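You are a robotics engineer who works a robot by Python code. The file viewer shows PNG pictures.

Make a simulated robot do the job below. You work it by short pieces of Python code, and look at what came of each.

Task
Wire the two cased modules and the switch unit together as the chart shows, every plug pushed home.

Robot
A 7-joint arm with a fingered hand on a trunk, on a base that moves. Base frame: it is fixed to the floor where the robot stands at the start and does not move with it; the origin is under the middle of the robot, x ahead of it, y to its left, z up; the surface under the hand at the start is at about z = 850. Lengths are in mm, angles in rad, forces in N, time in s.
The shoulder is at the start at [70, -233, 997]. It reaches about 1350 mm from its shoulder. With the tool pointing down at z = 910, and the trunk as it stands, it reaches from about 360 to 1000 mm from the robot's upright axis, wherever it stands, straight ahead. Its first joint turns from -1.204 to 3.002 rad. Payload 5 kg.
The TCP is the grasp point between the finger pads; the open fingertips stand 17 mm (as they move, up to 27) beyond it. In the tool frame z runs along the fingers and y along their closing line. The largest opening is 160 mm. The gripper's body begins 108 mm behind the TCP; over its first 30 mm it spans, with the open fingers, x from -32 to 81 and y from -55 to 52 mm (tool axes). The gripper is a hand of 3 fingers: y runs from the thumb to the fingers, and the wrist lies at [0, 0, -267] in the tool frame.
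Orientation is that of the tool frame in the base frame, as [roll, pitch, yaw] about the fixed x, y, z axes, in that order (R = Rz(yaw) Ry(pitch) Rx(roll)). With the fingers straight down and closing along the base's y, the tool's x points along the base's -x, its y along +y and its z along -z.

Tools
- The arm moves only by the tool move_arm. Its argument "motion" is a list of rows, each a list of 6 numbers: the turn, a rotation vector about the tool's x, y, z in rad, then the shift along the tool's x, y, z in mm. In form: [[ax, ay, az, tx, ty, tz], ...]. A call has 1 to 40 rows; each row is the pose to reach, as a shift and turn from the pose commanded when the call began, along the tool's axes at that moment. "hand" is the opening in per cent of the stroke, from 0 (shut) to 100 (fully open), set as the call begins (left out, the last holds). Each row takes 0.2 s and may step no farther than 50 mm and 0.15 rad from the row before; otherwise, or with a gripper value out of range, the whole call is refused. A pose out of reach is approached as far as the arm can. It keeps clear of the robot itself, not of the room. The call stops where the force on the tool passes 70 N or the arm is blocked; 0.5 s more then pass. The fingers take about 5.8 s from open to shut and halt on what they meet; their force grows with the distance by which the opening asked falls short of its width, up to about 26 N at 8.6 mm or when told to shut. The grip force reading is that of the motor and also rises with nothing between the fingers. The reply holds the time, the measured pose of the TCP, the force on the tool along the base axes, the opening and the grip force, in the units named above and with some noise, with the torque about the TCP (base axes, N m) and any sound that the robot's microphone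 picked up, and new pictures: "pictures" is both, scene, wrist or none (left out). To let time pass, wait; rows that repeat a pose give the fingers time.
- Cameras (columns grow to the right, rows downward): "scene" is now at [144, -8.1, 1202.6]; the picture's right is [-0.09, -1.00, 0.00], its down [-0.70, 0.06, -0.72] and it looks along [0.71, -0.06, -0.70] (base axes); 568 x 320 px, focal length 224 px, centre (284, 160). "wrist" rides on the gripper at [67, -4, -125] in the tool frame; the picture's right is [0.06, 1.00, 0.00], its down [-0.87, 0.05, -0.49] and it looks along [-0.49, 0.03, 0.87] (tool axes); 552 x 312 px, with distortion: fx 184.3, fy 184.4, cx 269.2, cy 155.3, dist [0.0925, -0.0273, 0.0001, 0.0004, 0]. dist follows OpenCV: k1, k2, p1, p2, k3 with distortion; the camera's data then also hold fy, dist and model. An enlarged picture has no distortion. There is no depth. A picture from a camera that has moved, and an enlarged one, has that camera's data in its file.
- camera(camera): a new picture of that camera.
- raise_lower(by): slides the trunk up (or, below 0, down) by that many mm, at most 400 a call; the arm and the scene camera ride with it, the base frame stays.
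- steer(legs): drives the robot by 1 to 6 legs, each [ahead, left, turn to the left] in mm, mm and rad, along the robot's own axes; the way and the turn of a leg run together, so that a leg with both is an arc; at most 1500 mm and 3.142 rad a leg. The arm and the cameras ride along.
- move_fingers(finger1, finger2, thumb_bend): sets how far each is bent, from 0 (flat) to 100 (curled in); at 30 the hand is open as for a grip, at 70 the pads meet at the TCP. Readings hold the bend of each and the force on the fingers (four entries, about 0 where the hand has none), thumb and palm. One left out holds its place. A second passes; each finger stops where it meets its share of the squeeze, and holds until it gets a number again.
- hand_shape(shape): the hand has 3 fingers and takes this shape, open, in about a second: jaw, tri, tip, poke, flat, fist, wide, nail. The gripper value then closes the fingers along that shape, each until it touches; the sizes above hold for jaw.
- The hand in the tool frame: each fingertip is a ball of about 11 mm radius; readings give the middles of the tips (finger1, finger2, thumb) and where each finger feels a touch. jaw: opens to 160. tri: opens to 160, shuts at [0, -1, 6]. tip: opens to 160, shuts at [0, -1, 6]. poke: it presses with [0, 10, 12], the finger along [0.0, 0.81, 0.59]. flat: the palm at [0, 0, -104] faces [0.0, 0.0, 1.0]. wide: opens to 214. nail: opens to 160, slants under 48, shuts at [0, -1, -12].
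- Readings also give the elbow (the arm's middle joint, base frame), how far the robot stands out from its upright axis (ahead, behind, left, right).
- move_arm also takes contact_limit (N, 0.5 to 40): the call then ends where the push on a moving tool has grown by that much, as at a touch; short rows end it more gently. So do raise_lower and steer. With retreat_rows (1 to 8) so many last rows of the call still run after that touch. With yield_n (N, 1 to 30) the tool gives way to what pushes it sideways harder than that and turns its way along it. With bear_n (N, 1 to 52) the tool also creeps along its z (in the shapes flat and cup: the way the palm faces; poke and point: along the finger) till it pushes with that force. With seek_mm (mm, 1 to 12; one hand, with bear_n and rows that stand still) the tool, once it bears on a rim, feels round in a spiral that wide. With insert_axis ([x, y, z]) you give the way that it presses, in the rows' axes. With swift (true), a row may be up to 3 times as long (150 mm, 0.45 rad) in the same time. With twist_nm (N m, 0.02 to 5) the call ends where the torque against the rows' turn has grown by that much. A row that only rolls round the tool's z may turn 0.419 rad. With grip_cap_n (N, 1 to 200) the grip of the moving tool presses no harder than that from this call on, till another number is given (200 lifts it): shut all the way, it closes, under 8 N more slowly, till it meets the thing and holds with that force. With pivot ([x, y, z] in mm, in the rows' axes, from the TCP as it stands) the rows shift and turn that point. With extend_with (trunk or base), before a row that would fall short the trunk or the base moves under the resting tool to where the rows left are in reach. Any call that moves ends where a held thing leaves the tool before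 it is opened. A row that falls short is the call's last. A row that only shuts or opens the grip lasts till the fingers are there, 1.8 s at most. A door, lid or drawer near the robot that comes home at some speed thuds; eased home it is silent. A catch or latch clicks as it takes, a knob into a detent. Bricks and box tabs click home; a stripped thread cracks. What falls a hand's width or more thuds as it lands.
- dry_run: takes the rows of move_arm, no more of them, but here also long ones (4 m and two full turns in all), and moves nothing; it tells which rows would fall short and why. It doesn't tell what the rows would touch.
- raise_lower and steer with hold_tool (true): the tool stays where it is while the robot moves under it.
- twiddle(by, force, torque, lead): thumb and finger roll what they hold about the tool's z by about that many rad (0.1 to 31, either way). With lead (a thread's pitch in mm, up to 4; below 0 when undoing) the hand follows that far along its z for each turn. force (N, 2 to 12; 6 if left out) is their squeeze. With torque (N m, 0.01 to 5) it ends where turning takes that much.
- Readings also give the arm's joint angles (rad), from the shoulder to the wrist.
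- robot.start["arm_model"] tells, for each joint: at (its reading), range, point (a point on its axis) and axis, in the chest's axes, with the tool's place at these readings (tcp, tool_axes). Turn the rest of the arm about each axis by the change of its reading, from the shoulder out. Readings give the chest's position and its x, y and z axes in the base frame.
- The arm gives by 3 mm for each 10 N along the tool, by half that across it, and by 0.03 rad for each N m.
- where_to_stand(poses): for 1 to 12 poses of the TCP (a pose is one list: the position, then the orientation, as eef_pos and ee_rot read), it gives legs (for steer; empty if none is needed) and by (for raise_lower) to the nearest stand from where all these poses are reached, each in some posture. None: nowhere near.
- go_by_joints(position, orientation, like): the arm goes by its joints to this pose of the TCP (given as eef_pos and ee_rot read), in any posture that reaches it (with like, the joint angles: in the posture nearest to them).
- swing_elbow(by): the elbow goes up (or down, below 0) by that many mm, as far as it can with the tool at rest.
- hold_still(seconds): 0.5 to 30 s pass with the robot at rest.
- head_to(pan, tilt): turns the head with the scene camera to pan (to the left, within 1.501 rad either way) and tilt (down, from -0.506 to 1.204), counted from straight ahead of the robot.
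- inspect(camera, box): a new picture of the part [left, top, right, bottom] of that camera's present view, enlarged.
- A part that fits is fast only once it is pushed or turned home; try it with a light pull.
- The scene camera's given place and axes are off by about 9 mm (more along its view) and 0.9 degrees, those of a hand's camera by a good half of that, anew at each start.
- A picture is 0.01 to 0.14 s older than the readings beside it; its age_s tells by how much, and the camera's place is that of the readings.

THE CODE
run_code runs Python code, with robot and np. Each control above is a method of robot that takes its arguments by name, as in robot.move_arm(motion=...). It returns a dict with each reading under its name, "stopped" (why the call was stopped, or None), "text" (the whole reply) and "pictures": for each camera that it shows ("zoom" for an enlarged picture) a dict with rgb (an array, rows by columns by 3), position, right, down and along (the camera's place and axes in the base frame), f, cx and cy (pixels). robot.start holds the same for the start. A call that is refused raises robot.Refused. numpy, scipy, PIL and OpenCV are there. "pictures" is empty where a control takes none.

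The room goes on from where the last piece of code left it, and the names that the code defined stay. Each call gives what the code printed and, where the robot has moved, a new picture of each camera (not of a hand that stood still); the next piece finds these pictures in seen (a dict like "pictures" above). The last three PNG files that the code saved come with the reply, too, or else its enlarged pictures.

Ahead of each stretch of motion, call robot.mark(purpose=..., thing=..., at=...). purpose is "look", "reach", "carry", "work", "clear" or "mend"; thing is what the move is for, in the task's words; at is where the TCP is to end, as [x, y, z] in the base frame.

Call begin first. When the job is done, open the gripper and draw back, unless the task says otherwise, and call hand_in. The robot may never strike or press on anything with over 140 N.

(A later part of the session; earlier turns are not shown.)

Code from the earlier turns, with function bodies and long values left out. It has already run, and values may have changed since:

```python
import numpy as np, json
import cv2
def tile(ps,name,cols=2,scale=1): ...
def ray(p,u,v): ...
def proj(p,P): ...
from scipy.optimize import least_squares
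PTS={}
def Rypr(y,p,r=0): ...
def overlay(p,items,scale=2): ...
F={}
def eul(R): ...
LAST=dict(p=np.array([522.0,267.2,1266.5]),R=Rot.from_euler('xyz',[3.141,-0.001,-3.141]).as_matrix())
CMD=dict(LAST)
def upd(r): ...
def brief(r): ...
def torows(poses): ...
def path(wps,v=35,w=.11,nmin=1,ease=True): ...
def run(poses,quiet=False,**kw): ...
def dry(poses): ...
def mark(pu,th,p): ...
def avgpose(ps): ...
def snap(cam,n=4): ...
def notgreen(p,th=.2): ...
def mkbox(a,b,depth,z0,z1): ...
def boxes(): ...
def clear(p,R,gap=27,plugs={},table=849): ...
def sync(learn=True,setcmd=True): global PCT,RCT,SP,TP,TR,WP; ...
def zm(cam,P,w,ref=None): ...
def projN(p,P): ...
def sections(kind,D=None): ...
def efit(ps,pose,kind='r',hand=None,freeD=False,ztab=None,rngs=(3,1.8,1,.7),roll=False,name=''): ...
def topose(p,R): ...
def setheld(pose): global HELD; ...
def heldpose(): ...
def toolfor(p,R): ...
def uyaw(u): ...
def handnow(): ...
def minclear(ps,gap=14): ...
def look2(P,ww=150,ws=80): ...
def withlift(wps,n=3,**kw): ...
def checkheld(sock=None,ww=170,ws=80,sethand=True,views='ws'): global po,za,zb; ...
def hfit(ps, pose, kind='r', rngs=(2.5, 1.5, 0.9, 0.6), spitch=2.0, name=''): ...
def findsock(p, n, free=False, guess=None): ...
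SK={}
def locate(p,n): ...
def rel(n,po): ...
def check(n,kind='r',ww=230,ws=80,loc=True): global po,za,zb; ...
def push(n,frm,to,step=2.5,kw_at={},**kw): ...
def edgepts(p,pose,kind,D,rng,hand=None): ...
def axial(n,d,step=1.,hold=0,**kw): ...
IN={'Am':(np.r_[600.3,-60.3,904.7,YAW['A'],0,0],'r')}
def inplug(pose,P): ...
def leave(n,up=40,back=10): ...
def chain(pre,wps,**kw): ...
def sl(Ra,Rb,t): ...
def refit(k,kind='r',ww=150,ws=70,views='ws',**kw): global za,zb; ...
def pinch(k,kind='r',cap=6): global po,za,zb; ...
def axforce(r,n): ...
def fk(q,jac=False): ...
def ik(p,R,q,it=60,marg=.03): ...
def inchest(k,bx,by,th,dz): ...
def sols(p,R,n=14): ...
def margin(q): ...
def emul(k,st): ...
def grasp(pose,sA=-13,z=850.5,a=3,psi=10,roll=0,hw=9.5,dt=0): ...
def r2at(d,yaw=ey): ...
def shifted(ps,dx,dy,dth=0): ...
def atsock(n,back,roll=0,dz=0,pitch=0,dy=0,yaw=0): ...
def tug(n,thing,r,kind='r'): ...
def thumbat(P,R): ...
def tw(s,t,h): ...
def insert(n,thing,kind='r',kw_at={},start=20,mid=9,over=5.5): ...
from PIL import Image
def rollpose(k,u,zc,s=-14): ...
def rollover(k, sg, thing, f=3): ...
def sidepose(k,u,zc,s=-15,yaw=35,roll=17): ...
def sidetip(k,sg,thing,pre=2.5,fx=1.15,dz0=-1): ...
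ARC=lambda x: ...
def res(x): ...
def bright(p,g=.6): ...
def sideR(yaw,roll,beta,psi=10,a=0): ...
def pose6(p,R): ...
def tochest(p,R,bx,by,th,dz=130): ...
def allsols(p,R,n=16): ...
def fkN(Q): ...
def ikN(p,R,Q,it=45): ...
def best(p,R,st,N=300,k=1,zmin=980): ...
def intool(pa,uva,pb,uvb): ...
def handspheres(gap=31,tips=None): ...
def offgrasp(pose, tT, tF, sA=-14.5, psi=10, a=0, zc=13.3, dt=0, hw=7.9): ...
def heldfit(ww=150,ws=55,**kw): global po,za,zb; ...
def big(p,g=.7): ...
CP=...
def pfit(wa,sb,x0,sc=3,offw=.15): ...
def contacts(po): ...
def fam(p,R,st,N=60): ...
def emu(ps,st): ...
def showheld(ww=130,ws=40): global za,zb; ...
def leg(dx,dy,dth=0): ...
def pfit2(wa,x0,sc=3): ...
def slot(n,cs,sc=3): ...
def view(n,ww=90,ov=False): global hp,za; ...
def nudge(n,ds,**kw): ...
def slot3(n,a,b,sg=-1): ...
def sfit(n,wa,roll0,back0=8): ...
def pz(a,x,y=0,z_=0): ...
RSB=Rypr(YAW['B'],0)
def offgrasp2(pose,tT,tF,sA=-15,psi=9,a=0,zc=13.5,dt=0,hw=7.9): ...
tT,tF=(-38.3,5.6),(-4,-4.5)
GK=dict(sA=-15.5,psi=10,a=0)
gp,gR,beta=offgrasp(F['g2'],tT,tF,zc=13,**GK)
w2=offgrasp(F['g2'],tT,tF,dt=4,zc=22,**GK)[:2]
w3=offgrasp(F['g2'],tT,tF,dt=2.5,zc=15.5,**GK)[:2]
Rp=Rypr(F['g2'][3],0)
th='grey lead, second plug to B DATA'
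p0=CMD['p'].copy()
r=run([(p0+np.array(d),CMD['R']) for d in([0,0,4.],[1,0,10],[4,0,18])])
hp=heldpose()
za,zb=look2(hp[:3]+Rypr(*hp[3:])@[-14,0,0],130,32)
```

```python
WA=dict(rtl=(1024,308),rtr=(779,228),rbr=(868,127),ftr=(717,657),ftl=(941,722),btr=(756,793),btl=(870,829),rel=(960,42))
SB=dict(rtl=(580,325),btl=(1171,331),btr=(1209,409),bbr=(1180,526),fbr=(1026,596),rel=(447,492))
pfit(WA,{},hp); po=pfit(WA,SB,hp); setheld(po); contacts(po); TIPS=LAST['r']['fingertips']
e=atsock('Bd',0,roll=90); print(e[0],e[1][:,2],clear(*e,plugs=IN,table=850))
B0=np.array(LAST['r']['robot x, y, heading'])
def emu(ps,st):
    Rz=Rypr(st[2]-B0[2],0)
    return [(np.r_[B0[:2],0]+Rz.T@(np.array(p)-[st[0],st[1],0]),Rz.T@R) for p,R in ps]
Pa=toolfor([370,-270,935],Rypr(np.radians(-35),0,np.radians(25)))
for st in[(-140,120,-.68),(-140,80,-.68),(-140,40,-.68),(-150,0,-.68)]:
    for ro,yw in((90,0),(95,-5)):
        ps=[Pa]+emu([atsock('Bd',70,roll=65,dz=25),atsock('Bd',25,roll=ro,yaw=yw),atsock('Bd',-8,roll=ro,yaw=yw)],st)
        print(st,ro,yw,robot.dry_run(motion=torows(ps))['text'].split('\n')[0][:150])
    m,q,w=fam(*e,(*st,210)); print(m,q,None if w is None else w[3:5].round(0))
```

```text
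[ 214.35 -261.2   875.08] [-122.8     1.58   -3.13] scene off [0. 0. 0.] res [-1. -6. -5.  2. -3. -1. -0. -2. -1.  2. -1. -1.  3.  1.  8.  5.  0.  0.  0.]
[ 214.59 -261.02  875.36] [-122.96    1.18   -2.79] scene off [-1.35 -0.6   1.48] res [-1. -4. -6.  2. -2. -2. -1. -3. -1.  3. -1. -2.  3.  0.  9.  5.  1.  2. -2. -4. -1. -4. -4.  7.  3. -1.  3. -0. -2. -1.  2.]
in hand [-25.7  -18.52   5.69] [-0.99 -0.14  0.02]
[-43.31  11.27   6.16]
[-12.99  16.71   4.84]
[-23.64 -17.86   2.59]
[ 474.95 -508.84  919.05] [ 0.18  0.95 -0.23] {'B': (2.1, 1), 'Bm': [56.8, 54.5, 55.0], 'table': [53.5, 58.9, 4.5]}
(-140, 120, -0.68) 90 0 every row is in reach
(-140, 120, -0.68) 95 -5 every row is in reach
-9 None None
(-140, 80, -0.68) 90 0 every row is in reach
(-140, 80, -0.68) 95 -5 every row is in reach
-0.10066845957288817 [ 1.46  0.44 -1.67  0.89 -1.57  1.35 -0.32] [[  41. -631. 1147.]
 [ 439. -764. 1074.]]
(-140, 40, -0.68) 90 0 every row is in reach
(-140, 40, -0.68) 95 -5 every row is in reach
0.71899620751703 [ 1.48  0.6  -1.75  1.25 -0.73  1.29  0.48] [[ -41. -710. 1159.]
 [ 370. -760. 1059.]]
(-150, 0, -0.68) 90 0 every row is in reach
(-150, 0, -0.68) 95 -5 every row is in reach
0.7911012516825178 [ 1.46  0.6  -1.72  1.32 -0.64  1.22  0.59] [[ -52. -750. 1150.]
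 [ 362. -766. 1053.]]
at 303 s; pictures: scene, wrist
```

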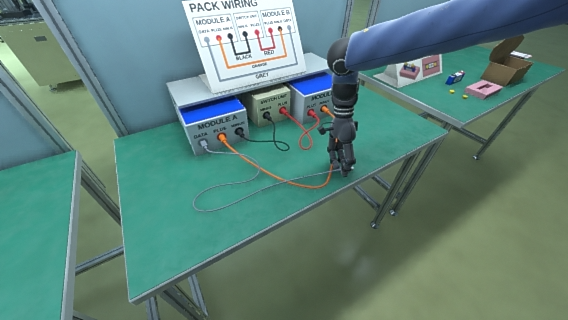

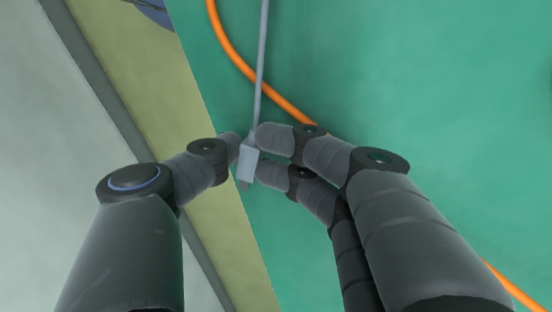

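```python
Pa=toolfor([365,-235,930],Rypr(np.radians(-35),0,np.radians(25)))
mark('carry',th,Pa[0]+[22,-305,0])
ps=path([(CMD['p']+[25,0,32],sl(CMD['R'],Pa[1],.2)),Pa],v=24,w=.11); r=run(ps)
r=robot.steer(legs=[leg(22,-305)]); upd(r); brief(r); print(r['robot x, y, heading'],r['elbow']); sync()
hp=heldpose(); za=zm('wrist',hp[:3]+Rypr(*hp[3:])@[-14,0,0],130,WP); zs=zm('wrist',PTS['Bd'],110,WP)
im=overlay(zs,[]); cv2.drawMarker(im,tuple(int(x) for x in proj(zs,SK['Bd'])*2),(0,255,255),cv2.MARKER_CROSS,12); tile([overlay(za,[(hp,'g')]),im],'a.png',1)
```

```text
t 306.7 stop: None pos [351.2, -208.8, 939.3] F [0.0, 0.3, -0.3] T [-0.02, 0.02, 0.0] gap 20.6 grip 8.0
  ff [2.5, 5.5, 0.0, 0.0, 7.8, 0.0] tips [[14.3, -4.0, -5.0], [-15.7, -2.8, -3.9], [0.0, -34.2, 6.3]] bend [77.0, 77.0, 61.0] q [2.103, 0.559, -2.166, 1.883, -0.948, 0.38, 1.127]
  > touch: [[13.9, -10.7, 3.0], [-11.2, -10.5, 3.9], [-0.9, -24.8, 5.0]]
  > joints allow a turn about the tool's z of: [1.92, -4.189]
  meas-cmd [ 1.47 -1.01  1.38] [0.09 0.02 0.14]
t 309.0 stop: None pos [369.4, -516.6, 938.9] F [0.6, -0.7, -0.3] T [0.02, 0.02, -0.02] gap 20.6 grip 7.3
  ff [2.5, 5.4, 0.0, 0.1, 7.9, 0.0] tips [[14.3, -4.0, -5.0], [-15.7, -2.8, -3.9], [0.0, -34.2, 6.3]] bend [77.0, 77.0, 61.0] q [2.103, 0.559, -2.164, 1.885, -0.948, 0.379, 1.129]
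  > touch: [[14.2, -11.5, 3.2], [-10.7, -9.6, 3.7], [-1.1, -25.5, 4.9]]
  meas-cmd [  19.67 -308.81    0.98] [ 0.12 -0.05 -0.54]
[-146.8, 40.5, -0.694] [-80.3, -667.9, 1439.7]
tool [ 369.5  -517.58  938.  ] -cmd [  19.77 -309.79    0.08] [ 0.18 -0.14 -0.57]
at 309 s; pictures: scene, wrist, a.png
```

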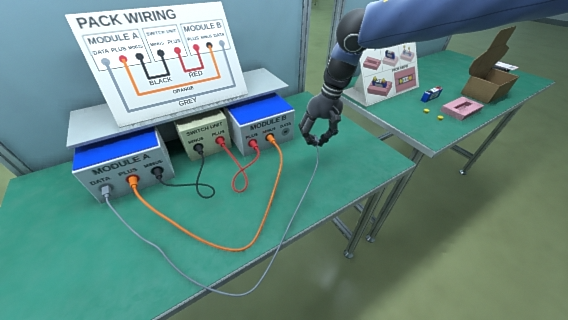

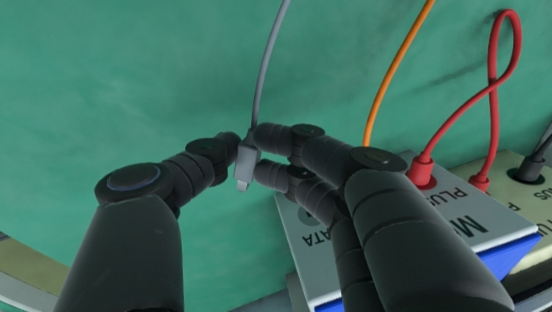

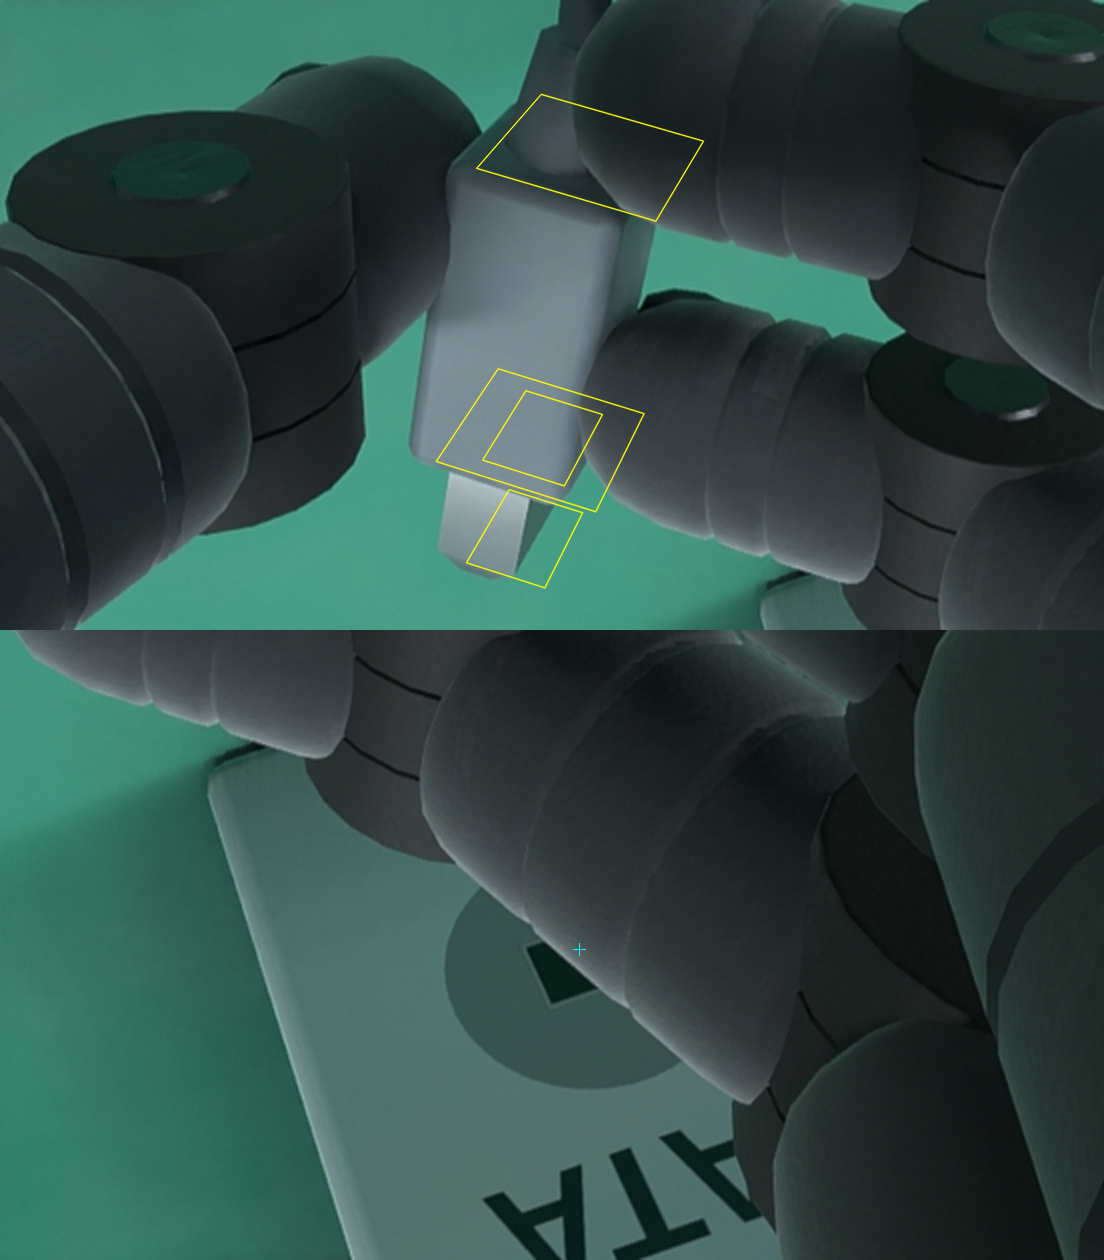

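```python
po=pfit2(dict(rtl=(620,222),rtr=(451,172),rbr=(517,104),ftr=(412,455),ftl=(560,502),btr=(438,548),btl=(515,574)),hp,sc=2); setheld(po); contacts(po); TIPS=LAST['r']['fingertips']
SK['Bd']=SK['Bd']+[0,0,1]
e=atsock('Bd',28,roll=88,dz=3); print(clear(*e,plugs=IN,table=850),clear(*atsock('Bd',0,roll=90),plugs=IN,table=850))
ps=path([atsock('Bd',58,roll=72,dz=14,yaw=-3),e],v=16,w=.09); dry(ps)
mark('carry',th,e[0])
r=run(ps); print(r['elbow']); sync()
hp=heldpose(); za=zm('wrist',hp[:3]+Rypr(*hp[3:])@[-2,0,0],160,WP); locate(za,'Bd'); rel('Bd',hp)
im=big(za,.8)
for k in CP: cv2.circle(im,tuple(int(x) for x in np.array(proj(za,hp[:3]+Rypr(*hp[3:])@np.array(CP[k])))*3+1),2,(255,255,0),-1)
cv2.drawMarker(im,tuple(int(x) for x in proj(za,SK['Bd'])*3),(0,255,255),cv2.MARKER_CROSS,12); Image.fromarray(im).save('a.png')
zb=zm('scene',hp[:3]+[0,-10,-10],50,SP); Image.fromarray(big(zb,.8)).save('b.png')
```

```text
before [31.  0. 33.  1. 27. -1. 32.  1. 33.  1. 31. -0. 33. -1.  0.  0.  0.  0.]
[-1.33 -2.6  -0.32] [-0.64  0.07  0.29] res [-1.  1.  1. -1. -1. -2. -0.  0.  1.  2. -1. -0.  1. -0.  0. -1.  0.  0.]
in hand [-25.75 -21.45   5.42] [-0.99 -0.15  0.02]
[-42.37  13.32   6.64]
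[-12.86  18.64   4.79]
[-23.57 -16.25   2.61]
{'B': (29.9, 1), 'Bm': [65.8, 56.3, 56.2], 'table': [59.8, 65.0, 13.0]} {'B': (1.9, 1), 'Bm': [57.7, 55.1, 54.1], 'table': [56.6, 61.9, 7.8]}
16 rows; every row is in reach
fingertips at the last pose, as now bent (base frame): [[431.0, -507.0, 921.0], [460.0, -510.0, 926.0], [450.0, -506.0, 892.0]]
t 312.9 stop: None pos [446.2, -503.1, 926.5] F [-0.4, 0.1, -0.6] T [0.08, -0.02, -0.01] gap 20.6 grip 8.1
  ff [2.4, 5.3, 0.1, 0.0, 7.7, 0.1] tips [[14.3, -4.0, -5.0], [-15.7, -2.8, -3.9], [0.0, -34.2, 6.3]] bend [77.0, 77.0, 61.0] q [1.578, 0.648, -1.897, 1.377, -0.438, 1.253, 0.702]
  > touch: [[14.3, -11.4, 2.5], [-11.3, -9.9, 3.7], [-0.3, -24.4, 5.4]]
  > joints allow a turn about the tool's z of: [2.967, -4.712]
  meas-cmd [-0.79 -0.5   0.97] [-0.03 -0.15 -0.24]
[-79.0, -723.3, 1196.0]
tool [ 446.8  -503.23  926.22] -cmd [-0.19 -0.63  0.69] [ 0.03 -0.05 -0.11]
Bd ring off [-1.16  1.38] radius 17.91 inliers 111
Bd at [ 503.44 -512.75  905.63] [0.53 0.34 2.19]
front vs socket [-28.7   -0.13   2.52] pin [-15.7   -0.16   2.53] yaw,pitch,roll [-0.11  0.04 88.04]
at 313 s; pictures: scene, wrist, a.png, b.png
```

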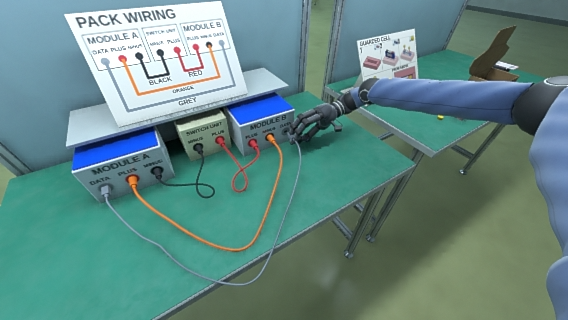

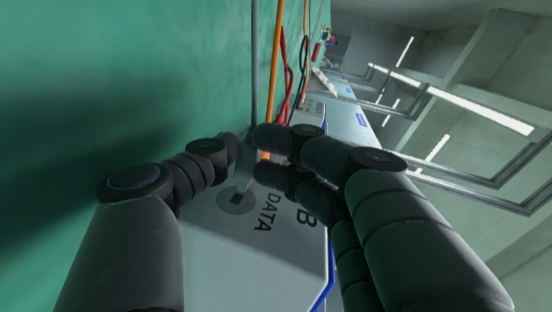

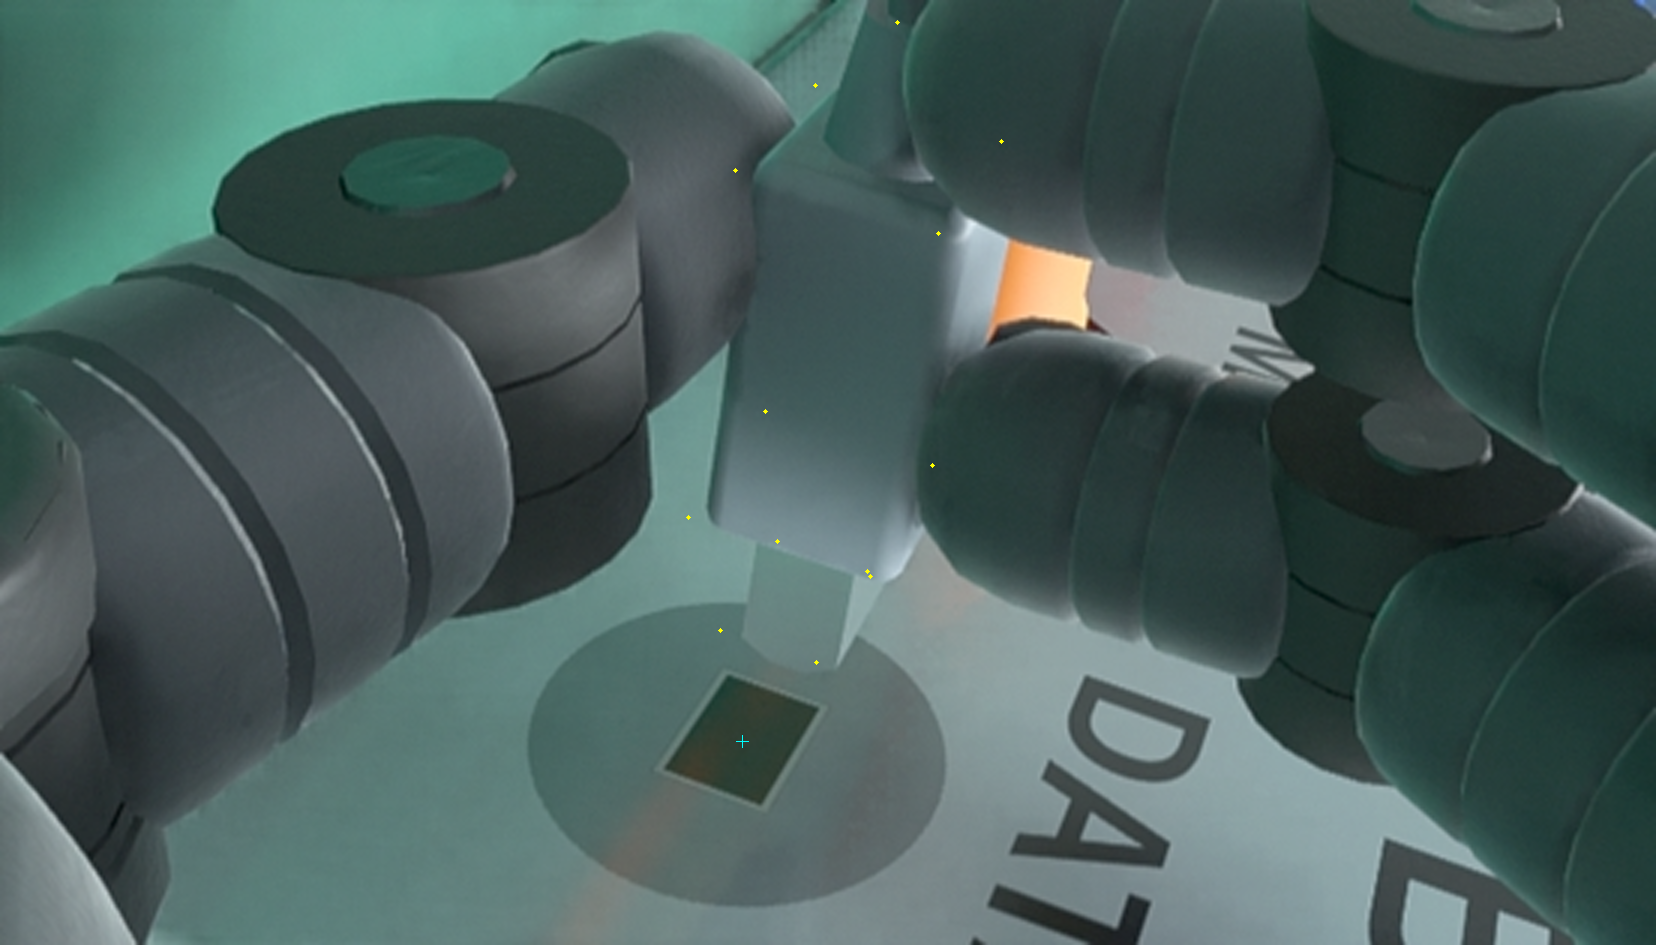

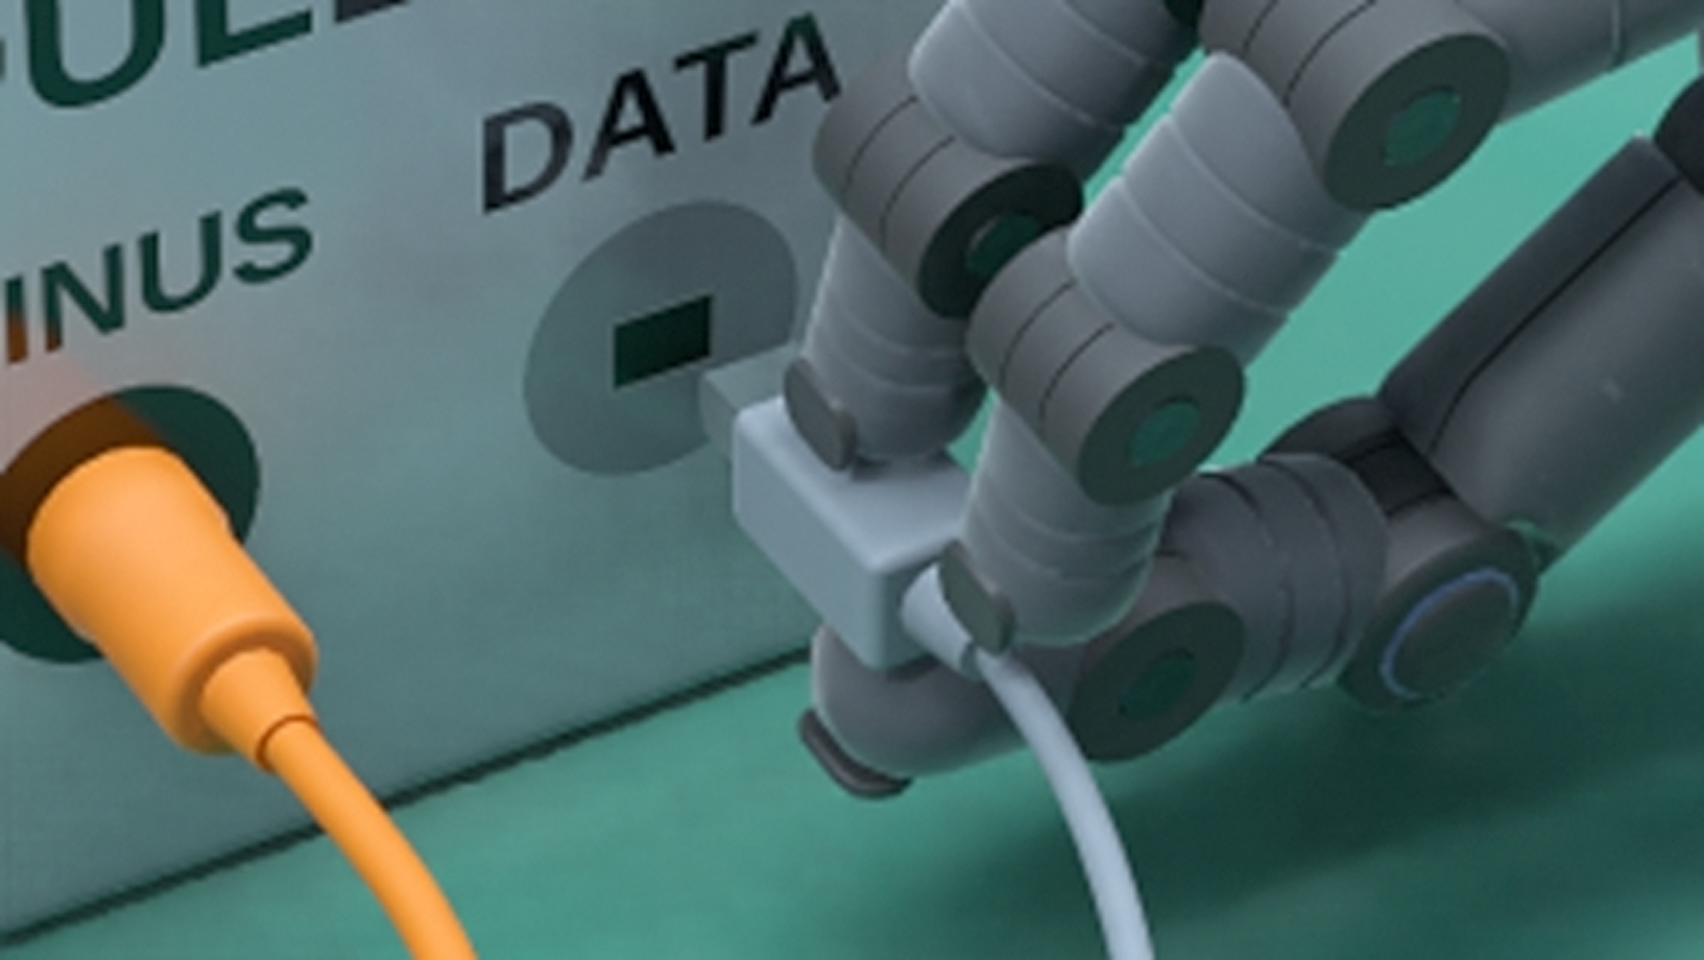

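```python
def jfit(n,wa,wslot,sb,sslot,x0):
    d=SK[n]-za['position']; D0=np.linalg.norm(d)
    ua=np.mean(wslot,0); ub=np.mean(sslot,0); o,dv=ray(za,(ua[0]-1)/3,(ua[1]-1)/3); dv=dv/np.linalg.norm(dv)
    dp=np.linalg.norm(x0[:3]+Rypr(*x0[3:])@[-20,0,0]-o)
    def res(x):
        R_=Rypr(*x[3:6]); S_=o+dv*(D0+x[6]); off=ub-(np.array(proj(zb,S_))*3+1)
        r=[np.array(proj(za,x[:3]+R_@np.array(CP[k])))*3+1-uv for k,uv in wa.items()]
        r+=[np.array(proj(zb,x[:3]+R_@np.array(CP[k])))*3+1+off-uv for k,uv in sb.items()]
        return np.concatenate(r+[[x[6]*2,(np.linalg.norm(x[:3]+R_@[-20,0,0]-o)-dp)*2]])
    s=least_squares(res,np.r_[x0,0],x_scale=[1,1,1,.03,.03,.03,1]); SK[n]=o+dv*(D0+s.x[6]); print('res',s.fun.round(0)); rel(n,s.x[:6]); return s.x[:6]
po=jfit('Bd',dict(rtl=(958,236),rtr=(757,173),ftr=(710,520),ftl=(891,580),btr=(742,635),btl=(838,668)),[(727,674),(821,708),(761,805),(663,769)],dict(rbl=(878,566),rbr=(878,668),fbl=(738,415),fbr=(736,517),bbl=(703,375)),[(614,328),(713,294),(709,353),(613,390)],hp)
setheld(po); contacts(po); KW=dict(roll=89); print(clear(*atsock('Bd',0,**KW),plugs=IN,table=851))
mark('work',th,atsock('Bd',0,**KW)[0])
r=push('Bd',24,15,3,KW,contact_limit=3); sync(); view('Bd',110)
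zb=zm('scene',SK['Bd']-RSB[:,0]*18,32,SP); Image.fromarray(big(zb,.8)).save('b.png')
```

```text
res [ 1. -1. -0. -1.  0.  1. -0.  2.  0.  0. -0. -0.  2. -1. -1.  3.  1. -2.  1.  1. -3.  1.  2.  0.]
front vs socket [-28.95  -0.51   4.57] pin [-15.95  -0.65   4.72] yaw,pitch,roll [-0.62  0.64 89.19]
in hand [-26.12 -19.69   5.34] [-0.99 -0.14  0.01]
[-42.29  12.14   7.14]
[-12.75  17.11   4.91]
[-23.83 -17.7    3.53]
{'B': (0.8, 1), 'Bm': [57.9, 54.7, 55.4], 'table': [55.4, 60.3, 8.5]}
t 314.1 stop: None pos [460.0, -503.7, 921.6] F [0.5, -0.3, 0.1] T [0.01, 0.01, 0.0] gap 20.6 grip 7.6
  ff [2.4, 5.4, 0.1, 0.0, 7.8, 0.1] tips [[14.3, -4.0, -5.0], [-15.7, -2.8, -3.9], [0.0, -34.2, 6.3]] bend [77.0, 77.0, 61.0] q [1.581, 0.609, -1.913, 1.326, -0.445, 1.285, 0.698]
  > touch: [[13.1, -10.5, 3.8], [-11.5, -9.9, 4.4], [-0.5, -24.9, 4.8]]
  > joints allow a turn about the tool's z of: [2.967, -4.887]
  meas-cmd [-0.78  1.64 -0.37] [-0.08  0.23  0.13]
tool [ 460.39 -503.95  921.78] -cmd [-0.4   1.39 -0.19] [0.06 0.21 0.16]
front vs socket [-15.69   1.39  -0.3 ] pin [-2.69  1.43 -0.35] yaw,pitch,roll [ 0.16 -0.22 89.02]
at 314 s; pictures: scene, wrist, a.png, b.png
```

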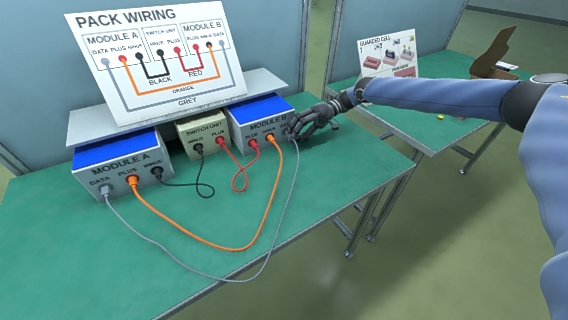

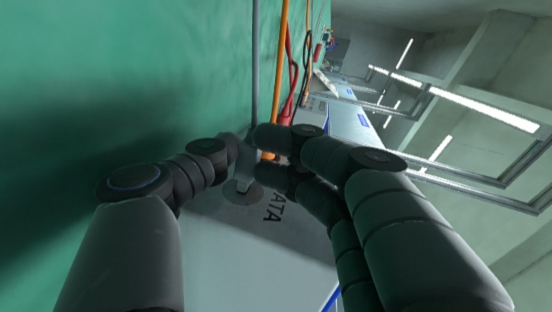

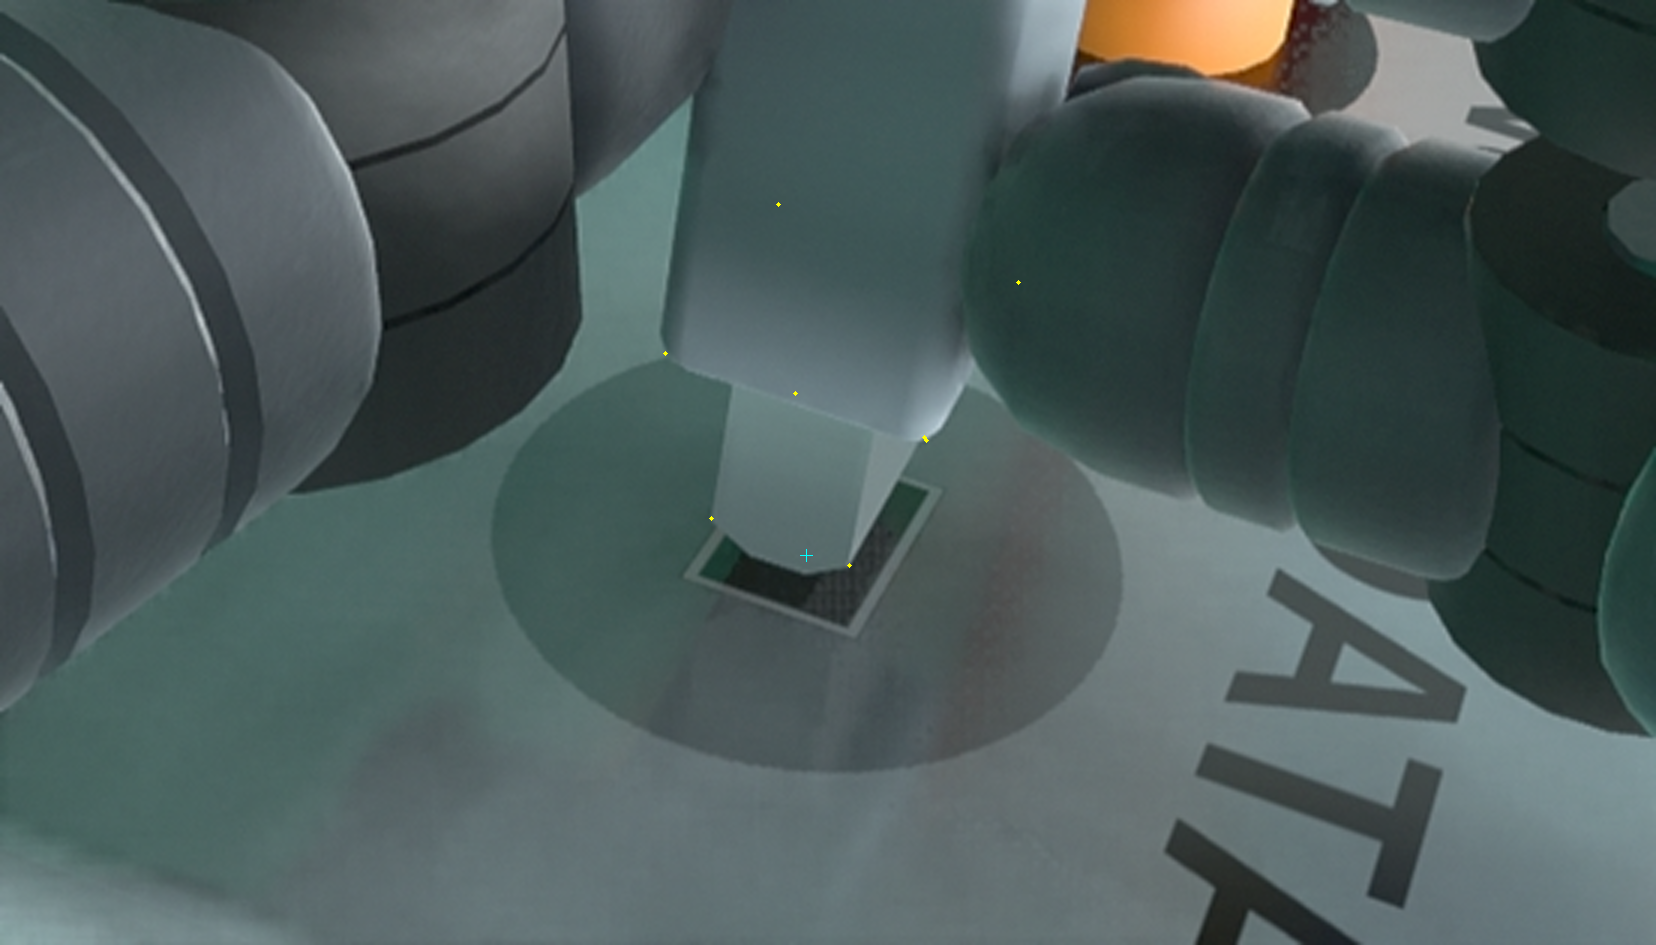

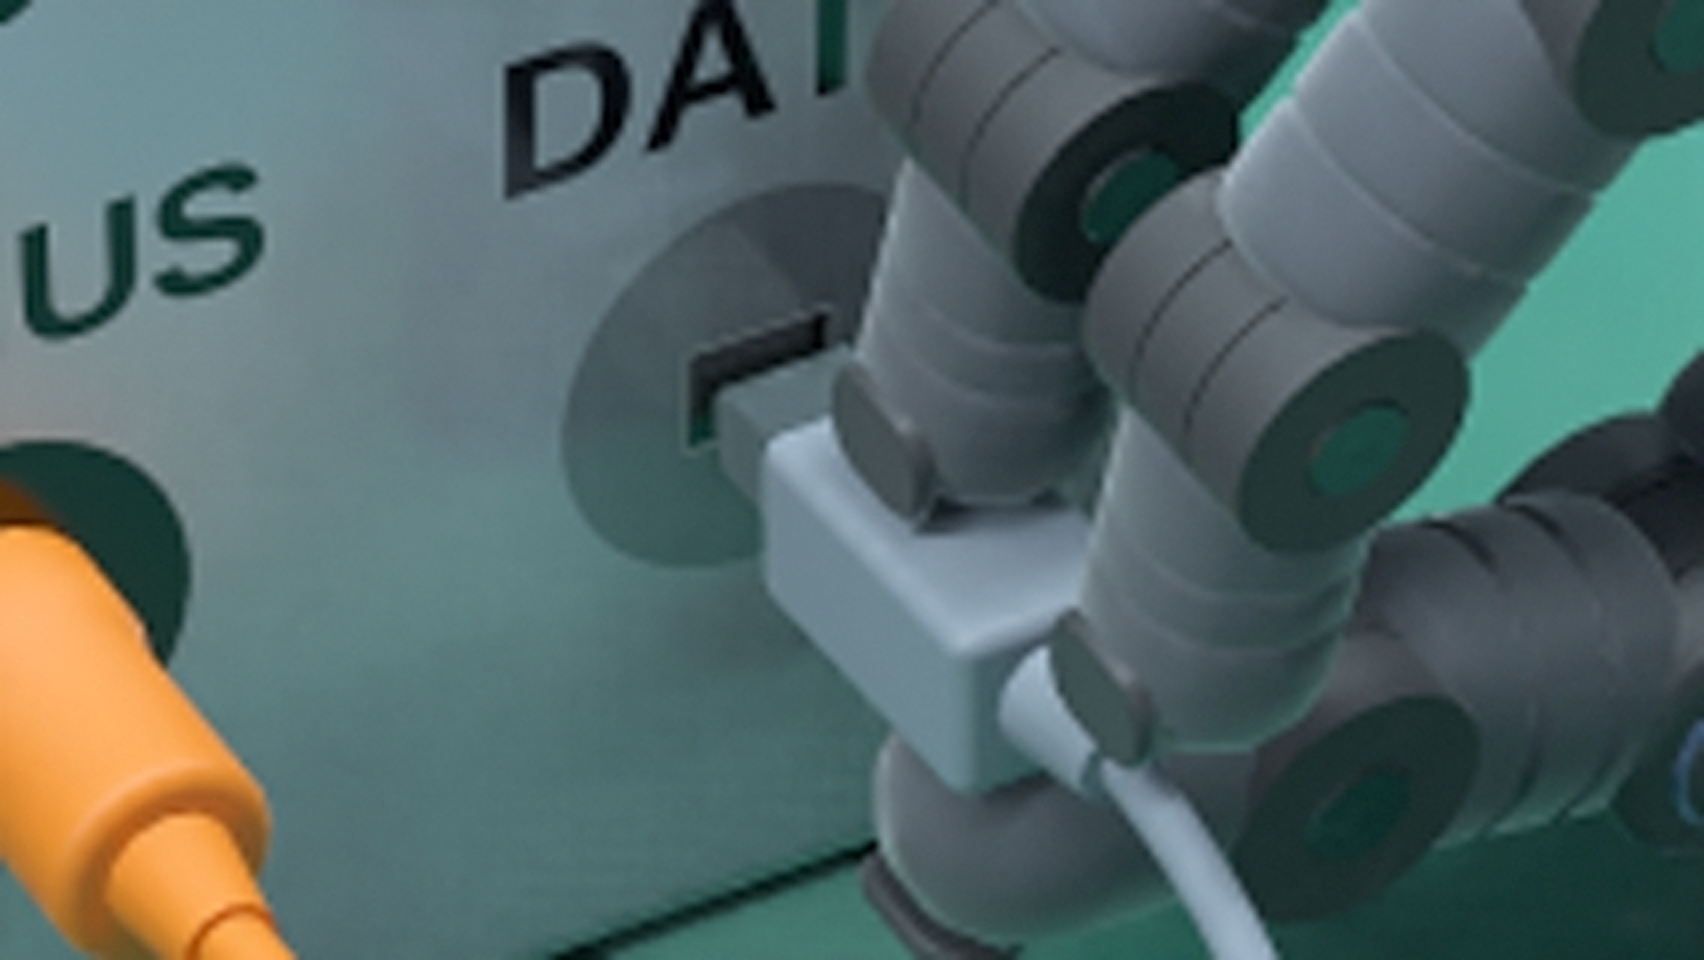

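```python
slot3('Bd',(698,574),(930,492)); rel('Bd',hp); d=RSB.T@(hp[:3]-SK['Bd'])
r=nudge('Bd',[(x,-d[1]*.7,-d[2]*.7) for x in(1,2,3,4,5,6,7,8,9,10)],contact_limit=6); sync(setcmd=False); view('Bd',130)
zb=zm('scene',SK['Bd']-RSB[:,0]*18,32,SP); Image.fromarray(big(zb,.8)).save('b.png')
```

```text
slot [-0.    2.18 -0.22] [ -0.   -13.05  -9.17]
front vs socket [-15.69  -0.79  -0.08] pin [-2.69 -0.75 -0.13] yaw,pitch,roll [ 0.16 -0.22 89.02]
t 316.4 stop: None pos [467.9, -505.6, 921.2] F [-4.6, 1.0, 1.5] T [0.01, 0.03, 0.01] gap 20.3 grip 7.1
  ff [1.5, 6.1, 0.1, 0.0, 6.7, 0.0] tips [[15.3, -3.8, -4.4], [-15.7, -2.8, -3.9], [0.0, -34.2, 6.3]] bend [77.0, 77.0, 61.0] q [1.578, 0.59, -1.913, 1.299, -0.447, 1.295, 0.698]
  > touch: [[13.8, -10.9, 1.5], [-11.4, -9.7, 3.4], [-1.2, -23.5, 4.9]]
  > joints allow a turn about the tool's z of: [2.967, -5.061]
  meas-cmd [-2.44 -0.53 -0.64] [-0.03  0.   -0.02]
tool [ 469.72 -506.    920.79] -cmd [-0.62 -0.93 -1.04] [ 0.03  0.1  -0.04]
front vs socket [-6.17 -1.27 -1.11] pin [ 6.83 -1.25 -1.19] yaw,pitch,roll [ 0.12 -0.31 89.03]
at 316 s; pictures: scene, wrist, a.png, b.png
```

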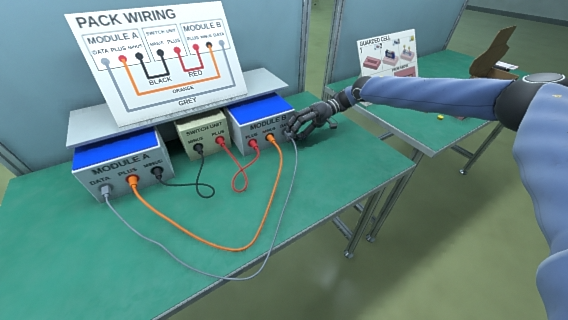

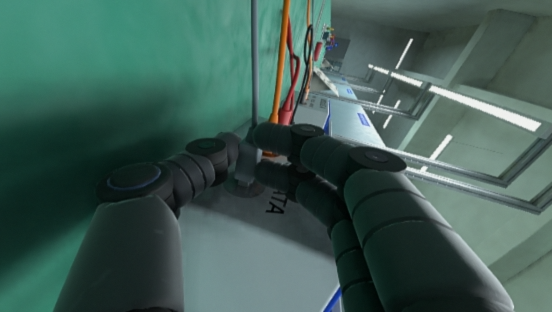

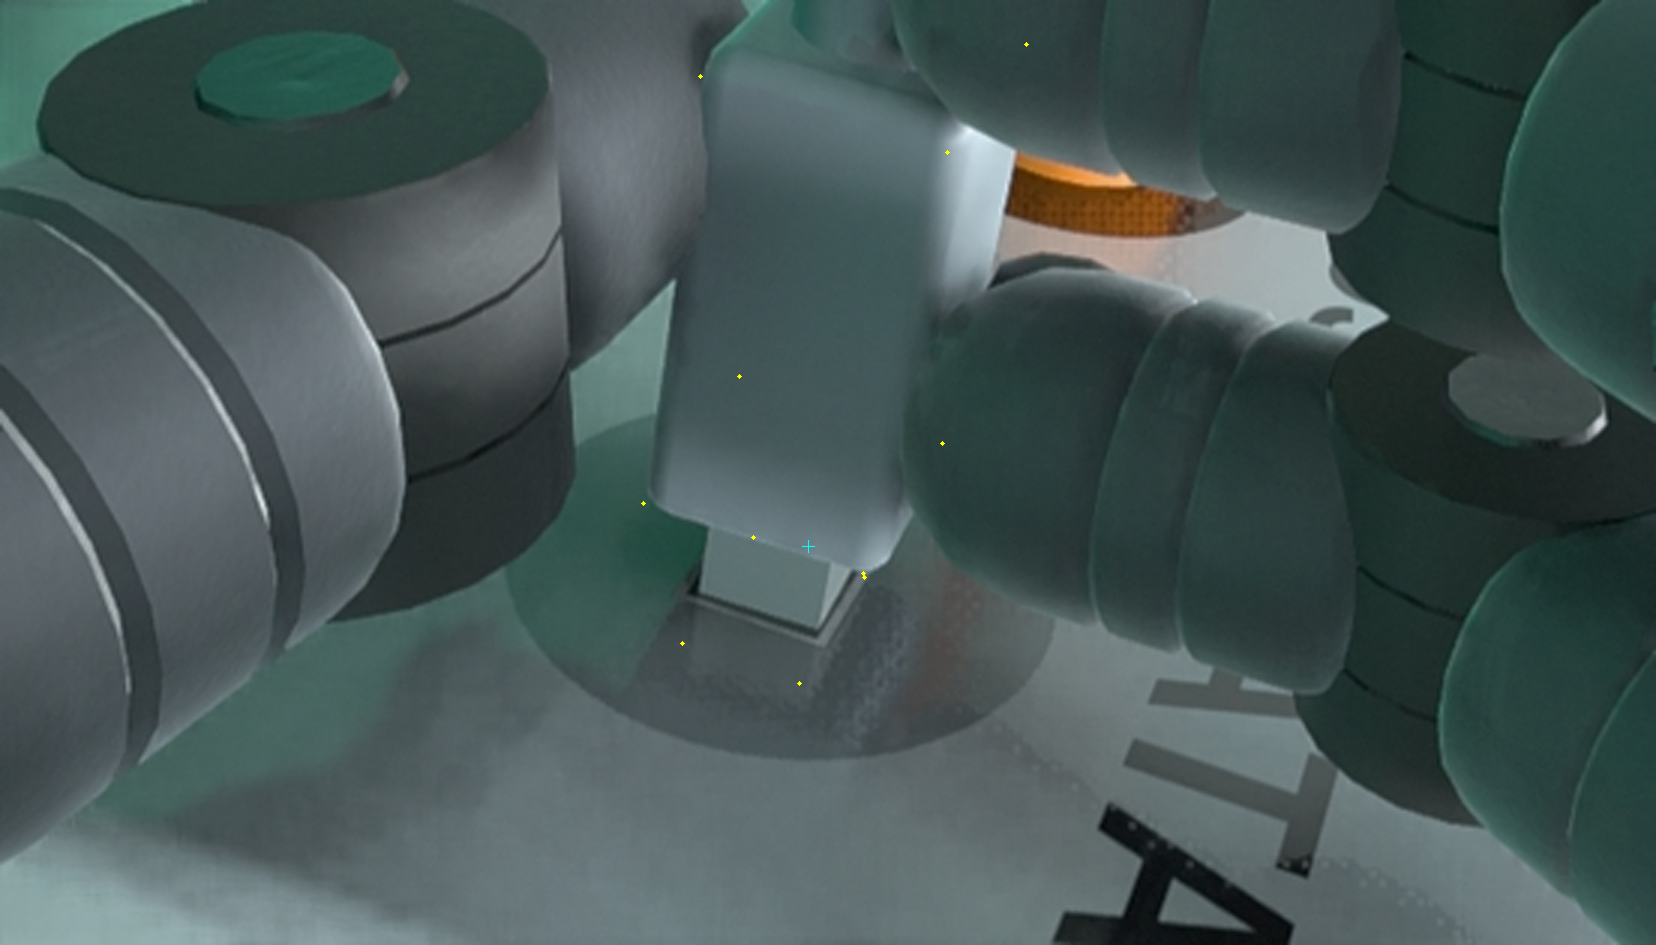

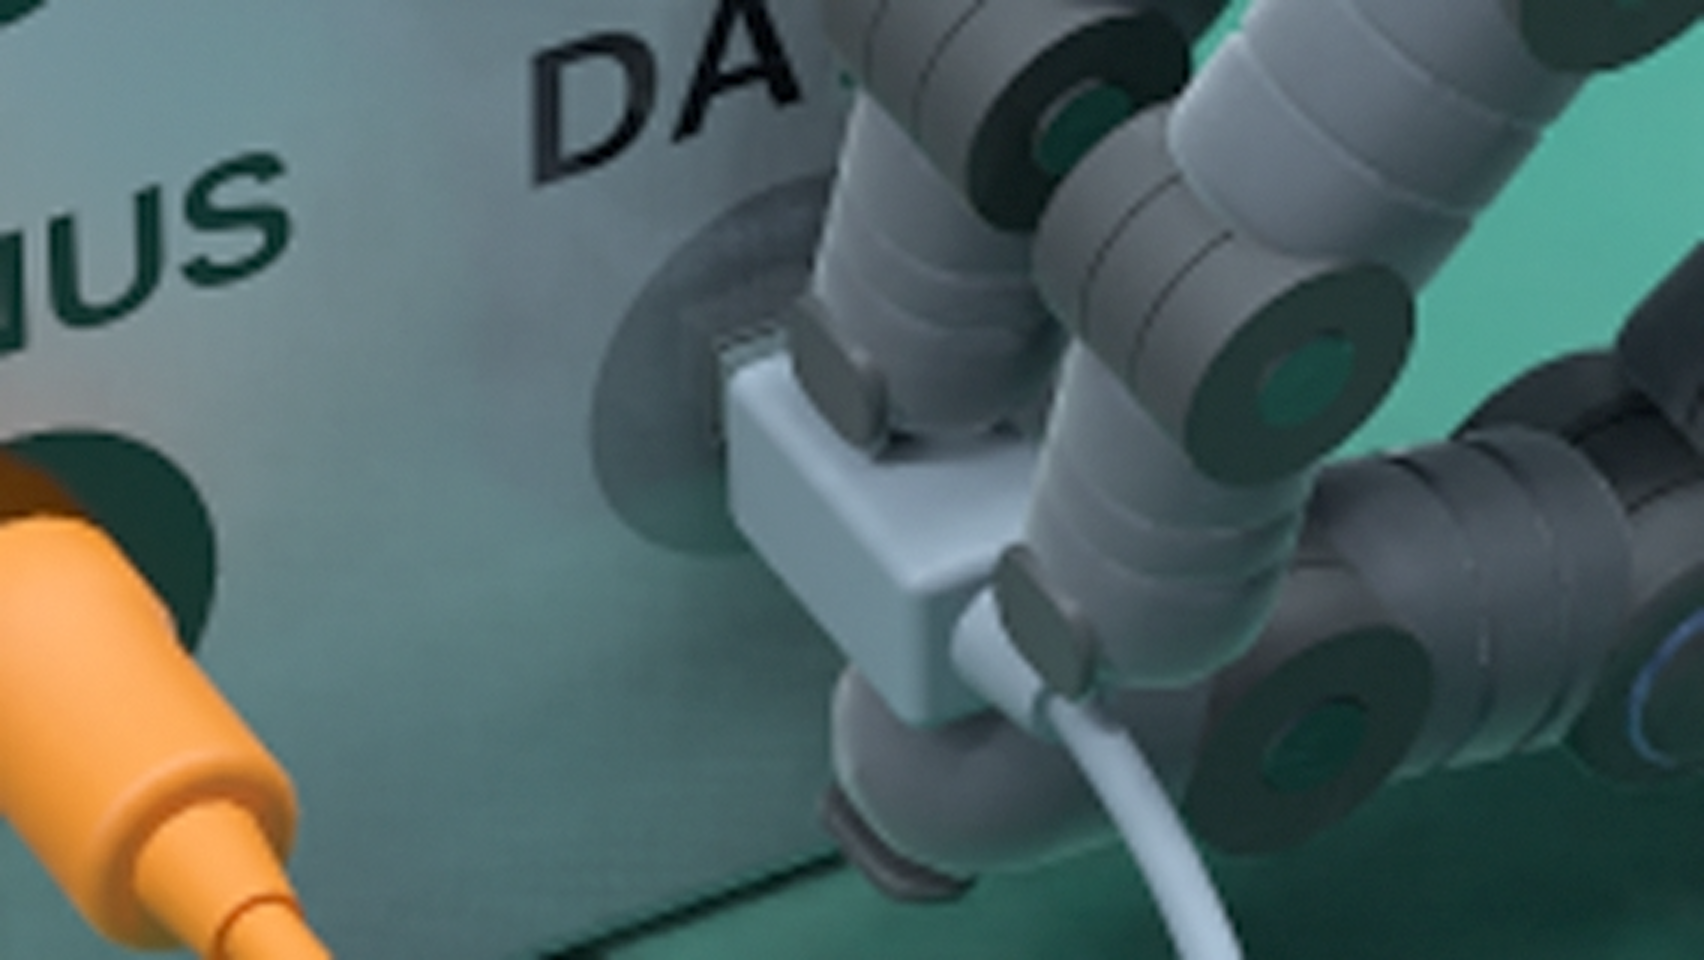

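```python
r=nudge('Bd',[(-.4,0,.2)],grip_cap_n=26,quiet=True)
r=robot.move_fingers(finger1=79,finger2=79,thumb_bend=70); upd(r); brief(r); sync(setcmd=False); view('Bd',130)
if r['finger forces'][4]>10 and min(r['finger forces'][:2])>1.5:
    f=RSB.T@np.array(r['force']); print(f)
    r=nudge('Bd',[(x,f[1]*.2,f[2]*.2) for x in(1,2.3,3.6,4.9,6.2,7.5,8.8,10,11,11,11)],contact_limit=20); sync(setcmd=False); view('Bd',130)
zb=zm('scene',SK['Bd']-RSB[:,0]*18,32,SP); Image.fromarray(big(zb,.8)).save('b.png')
```

```text
t 317.7 stop: None pos [468.7, -504.4, 920.8] F [-0.6, -0.9, -0.2] T [0.01, 0.03, -0.07] gap 17.4 grip 12.7
  ff [0.0, 12.5, 0.1, 0.0, 12.9, 0.0] tips [[14.2, -13.0, -13.1], [-15.5, -2.4, -5.2], [0.6, -32.3, 9.6]] bend [82.0, 77.0, 64.0] q [1.578, 0.593, -1.911, 1.302, -0.447, 1.292, 0.7]
  > mean force: [-1.81, -0.32, -0.52]
  > touch: [-, [-8.8, -8.7, 5.2], [-0.6, -24.0, 4.2]]
  meas-cmd [-1.24  0.61 -1.24] [-0.14  0.02 -0.15]
tool [ 468.54 -506.07  920.88] -cmd [-1.4  -1.06 -1.15] [-0.1   0.   -0.19]
front vs socket [-7.29 -1.64 -0.97] pin [ 5.71 -1.64 -1.01] yaw,pitch,roll [-0.02 -0.2  88.92]
at 318 s; pictures: scene, wrist, a.png, b.png
```

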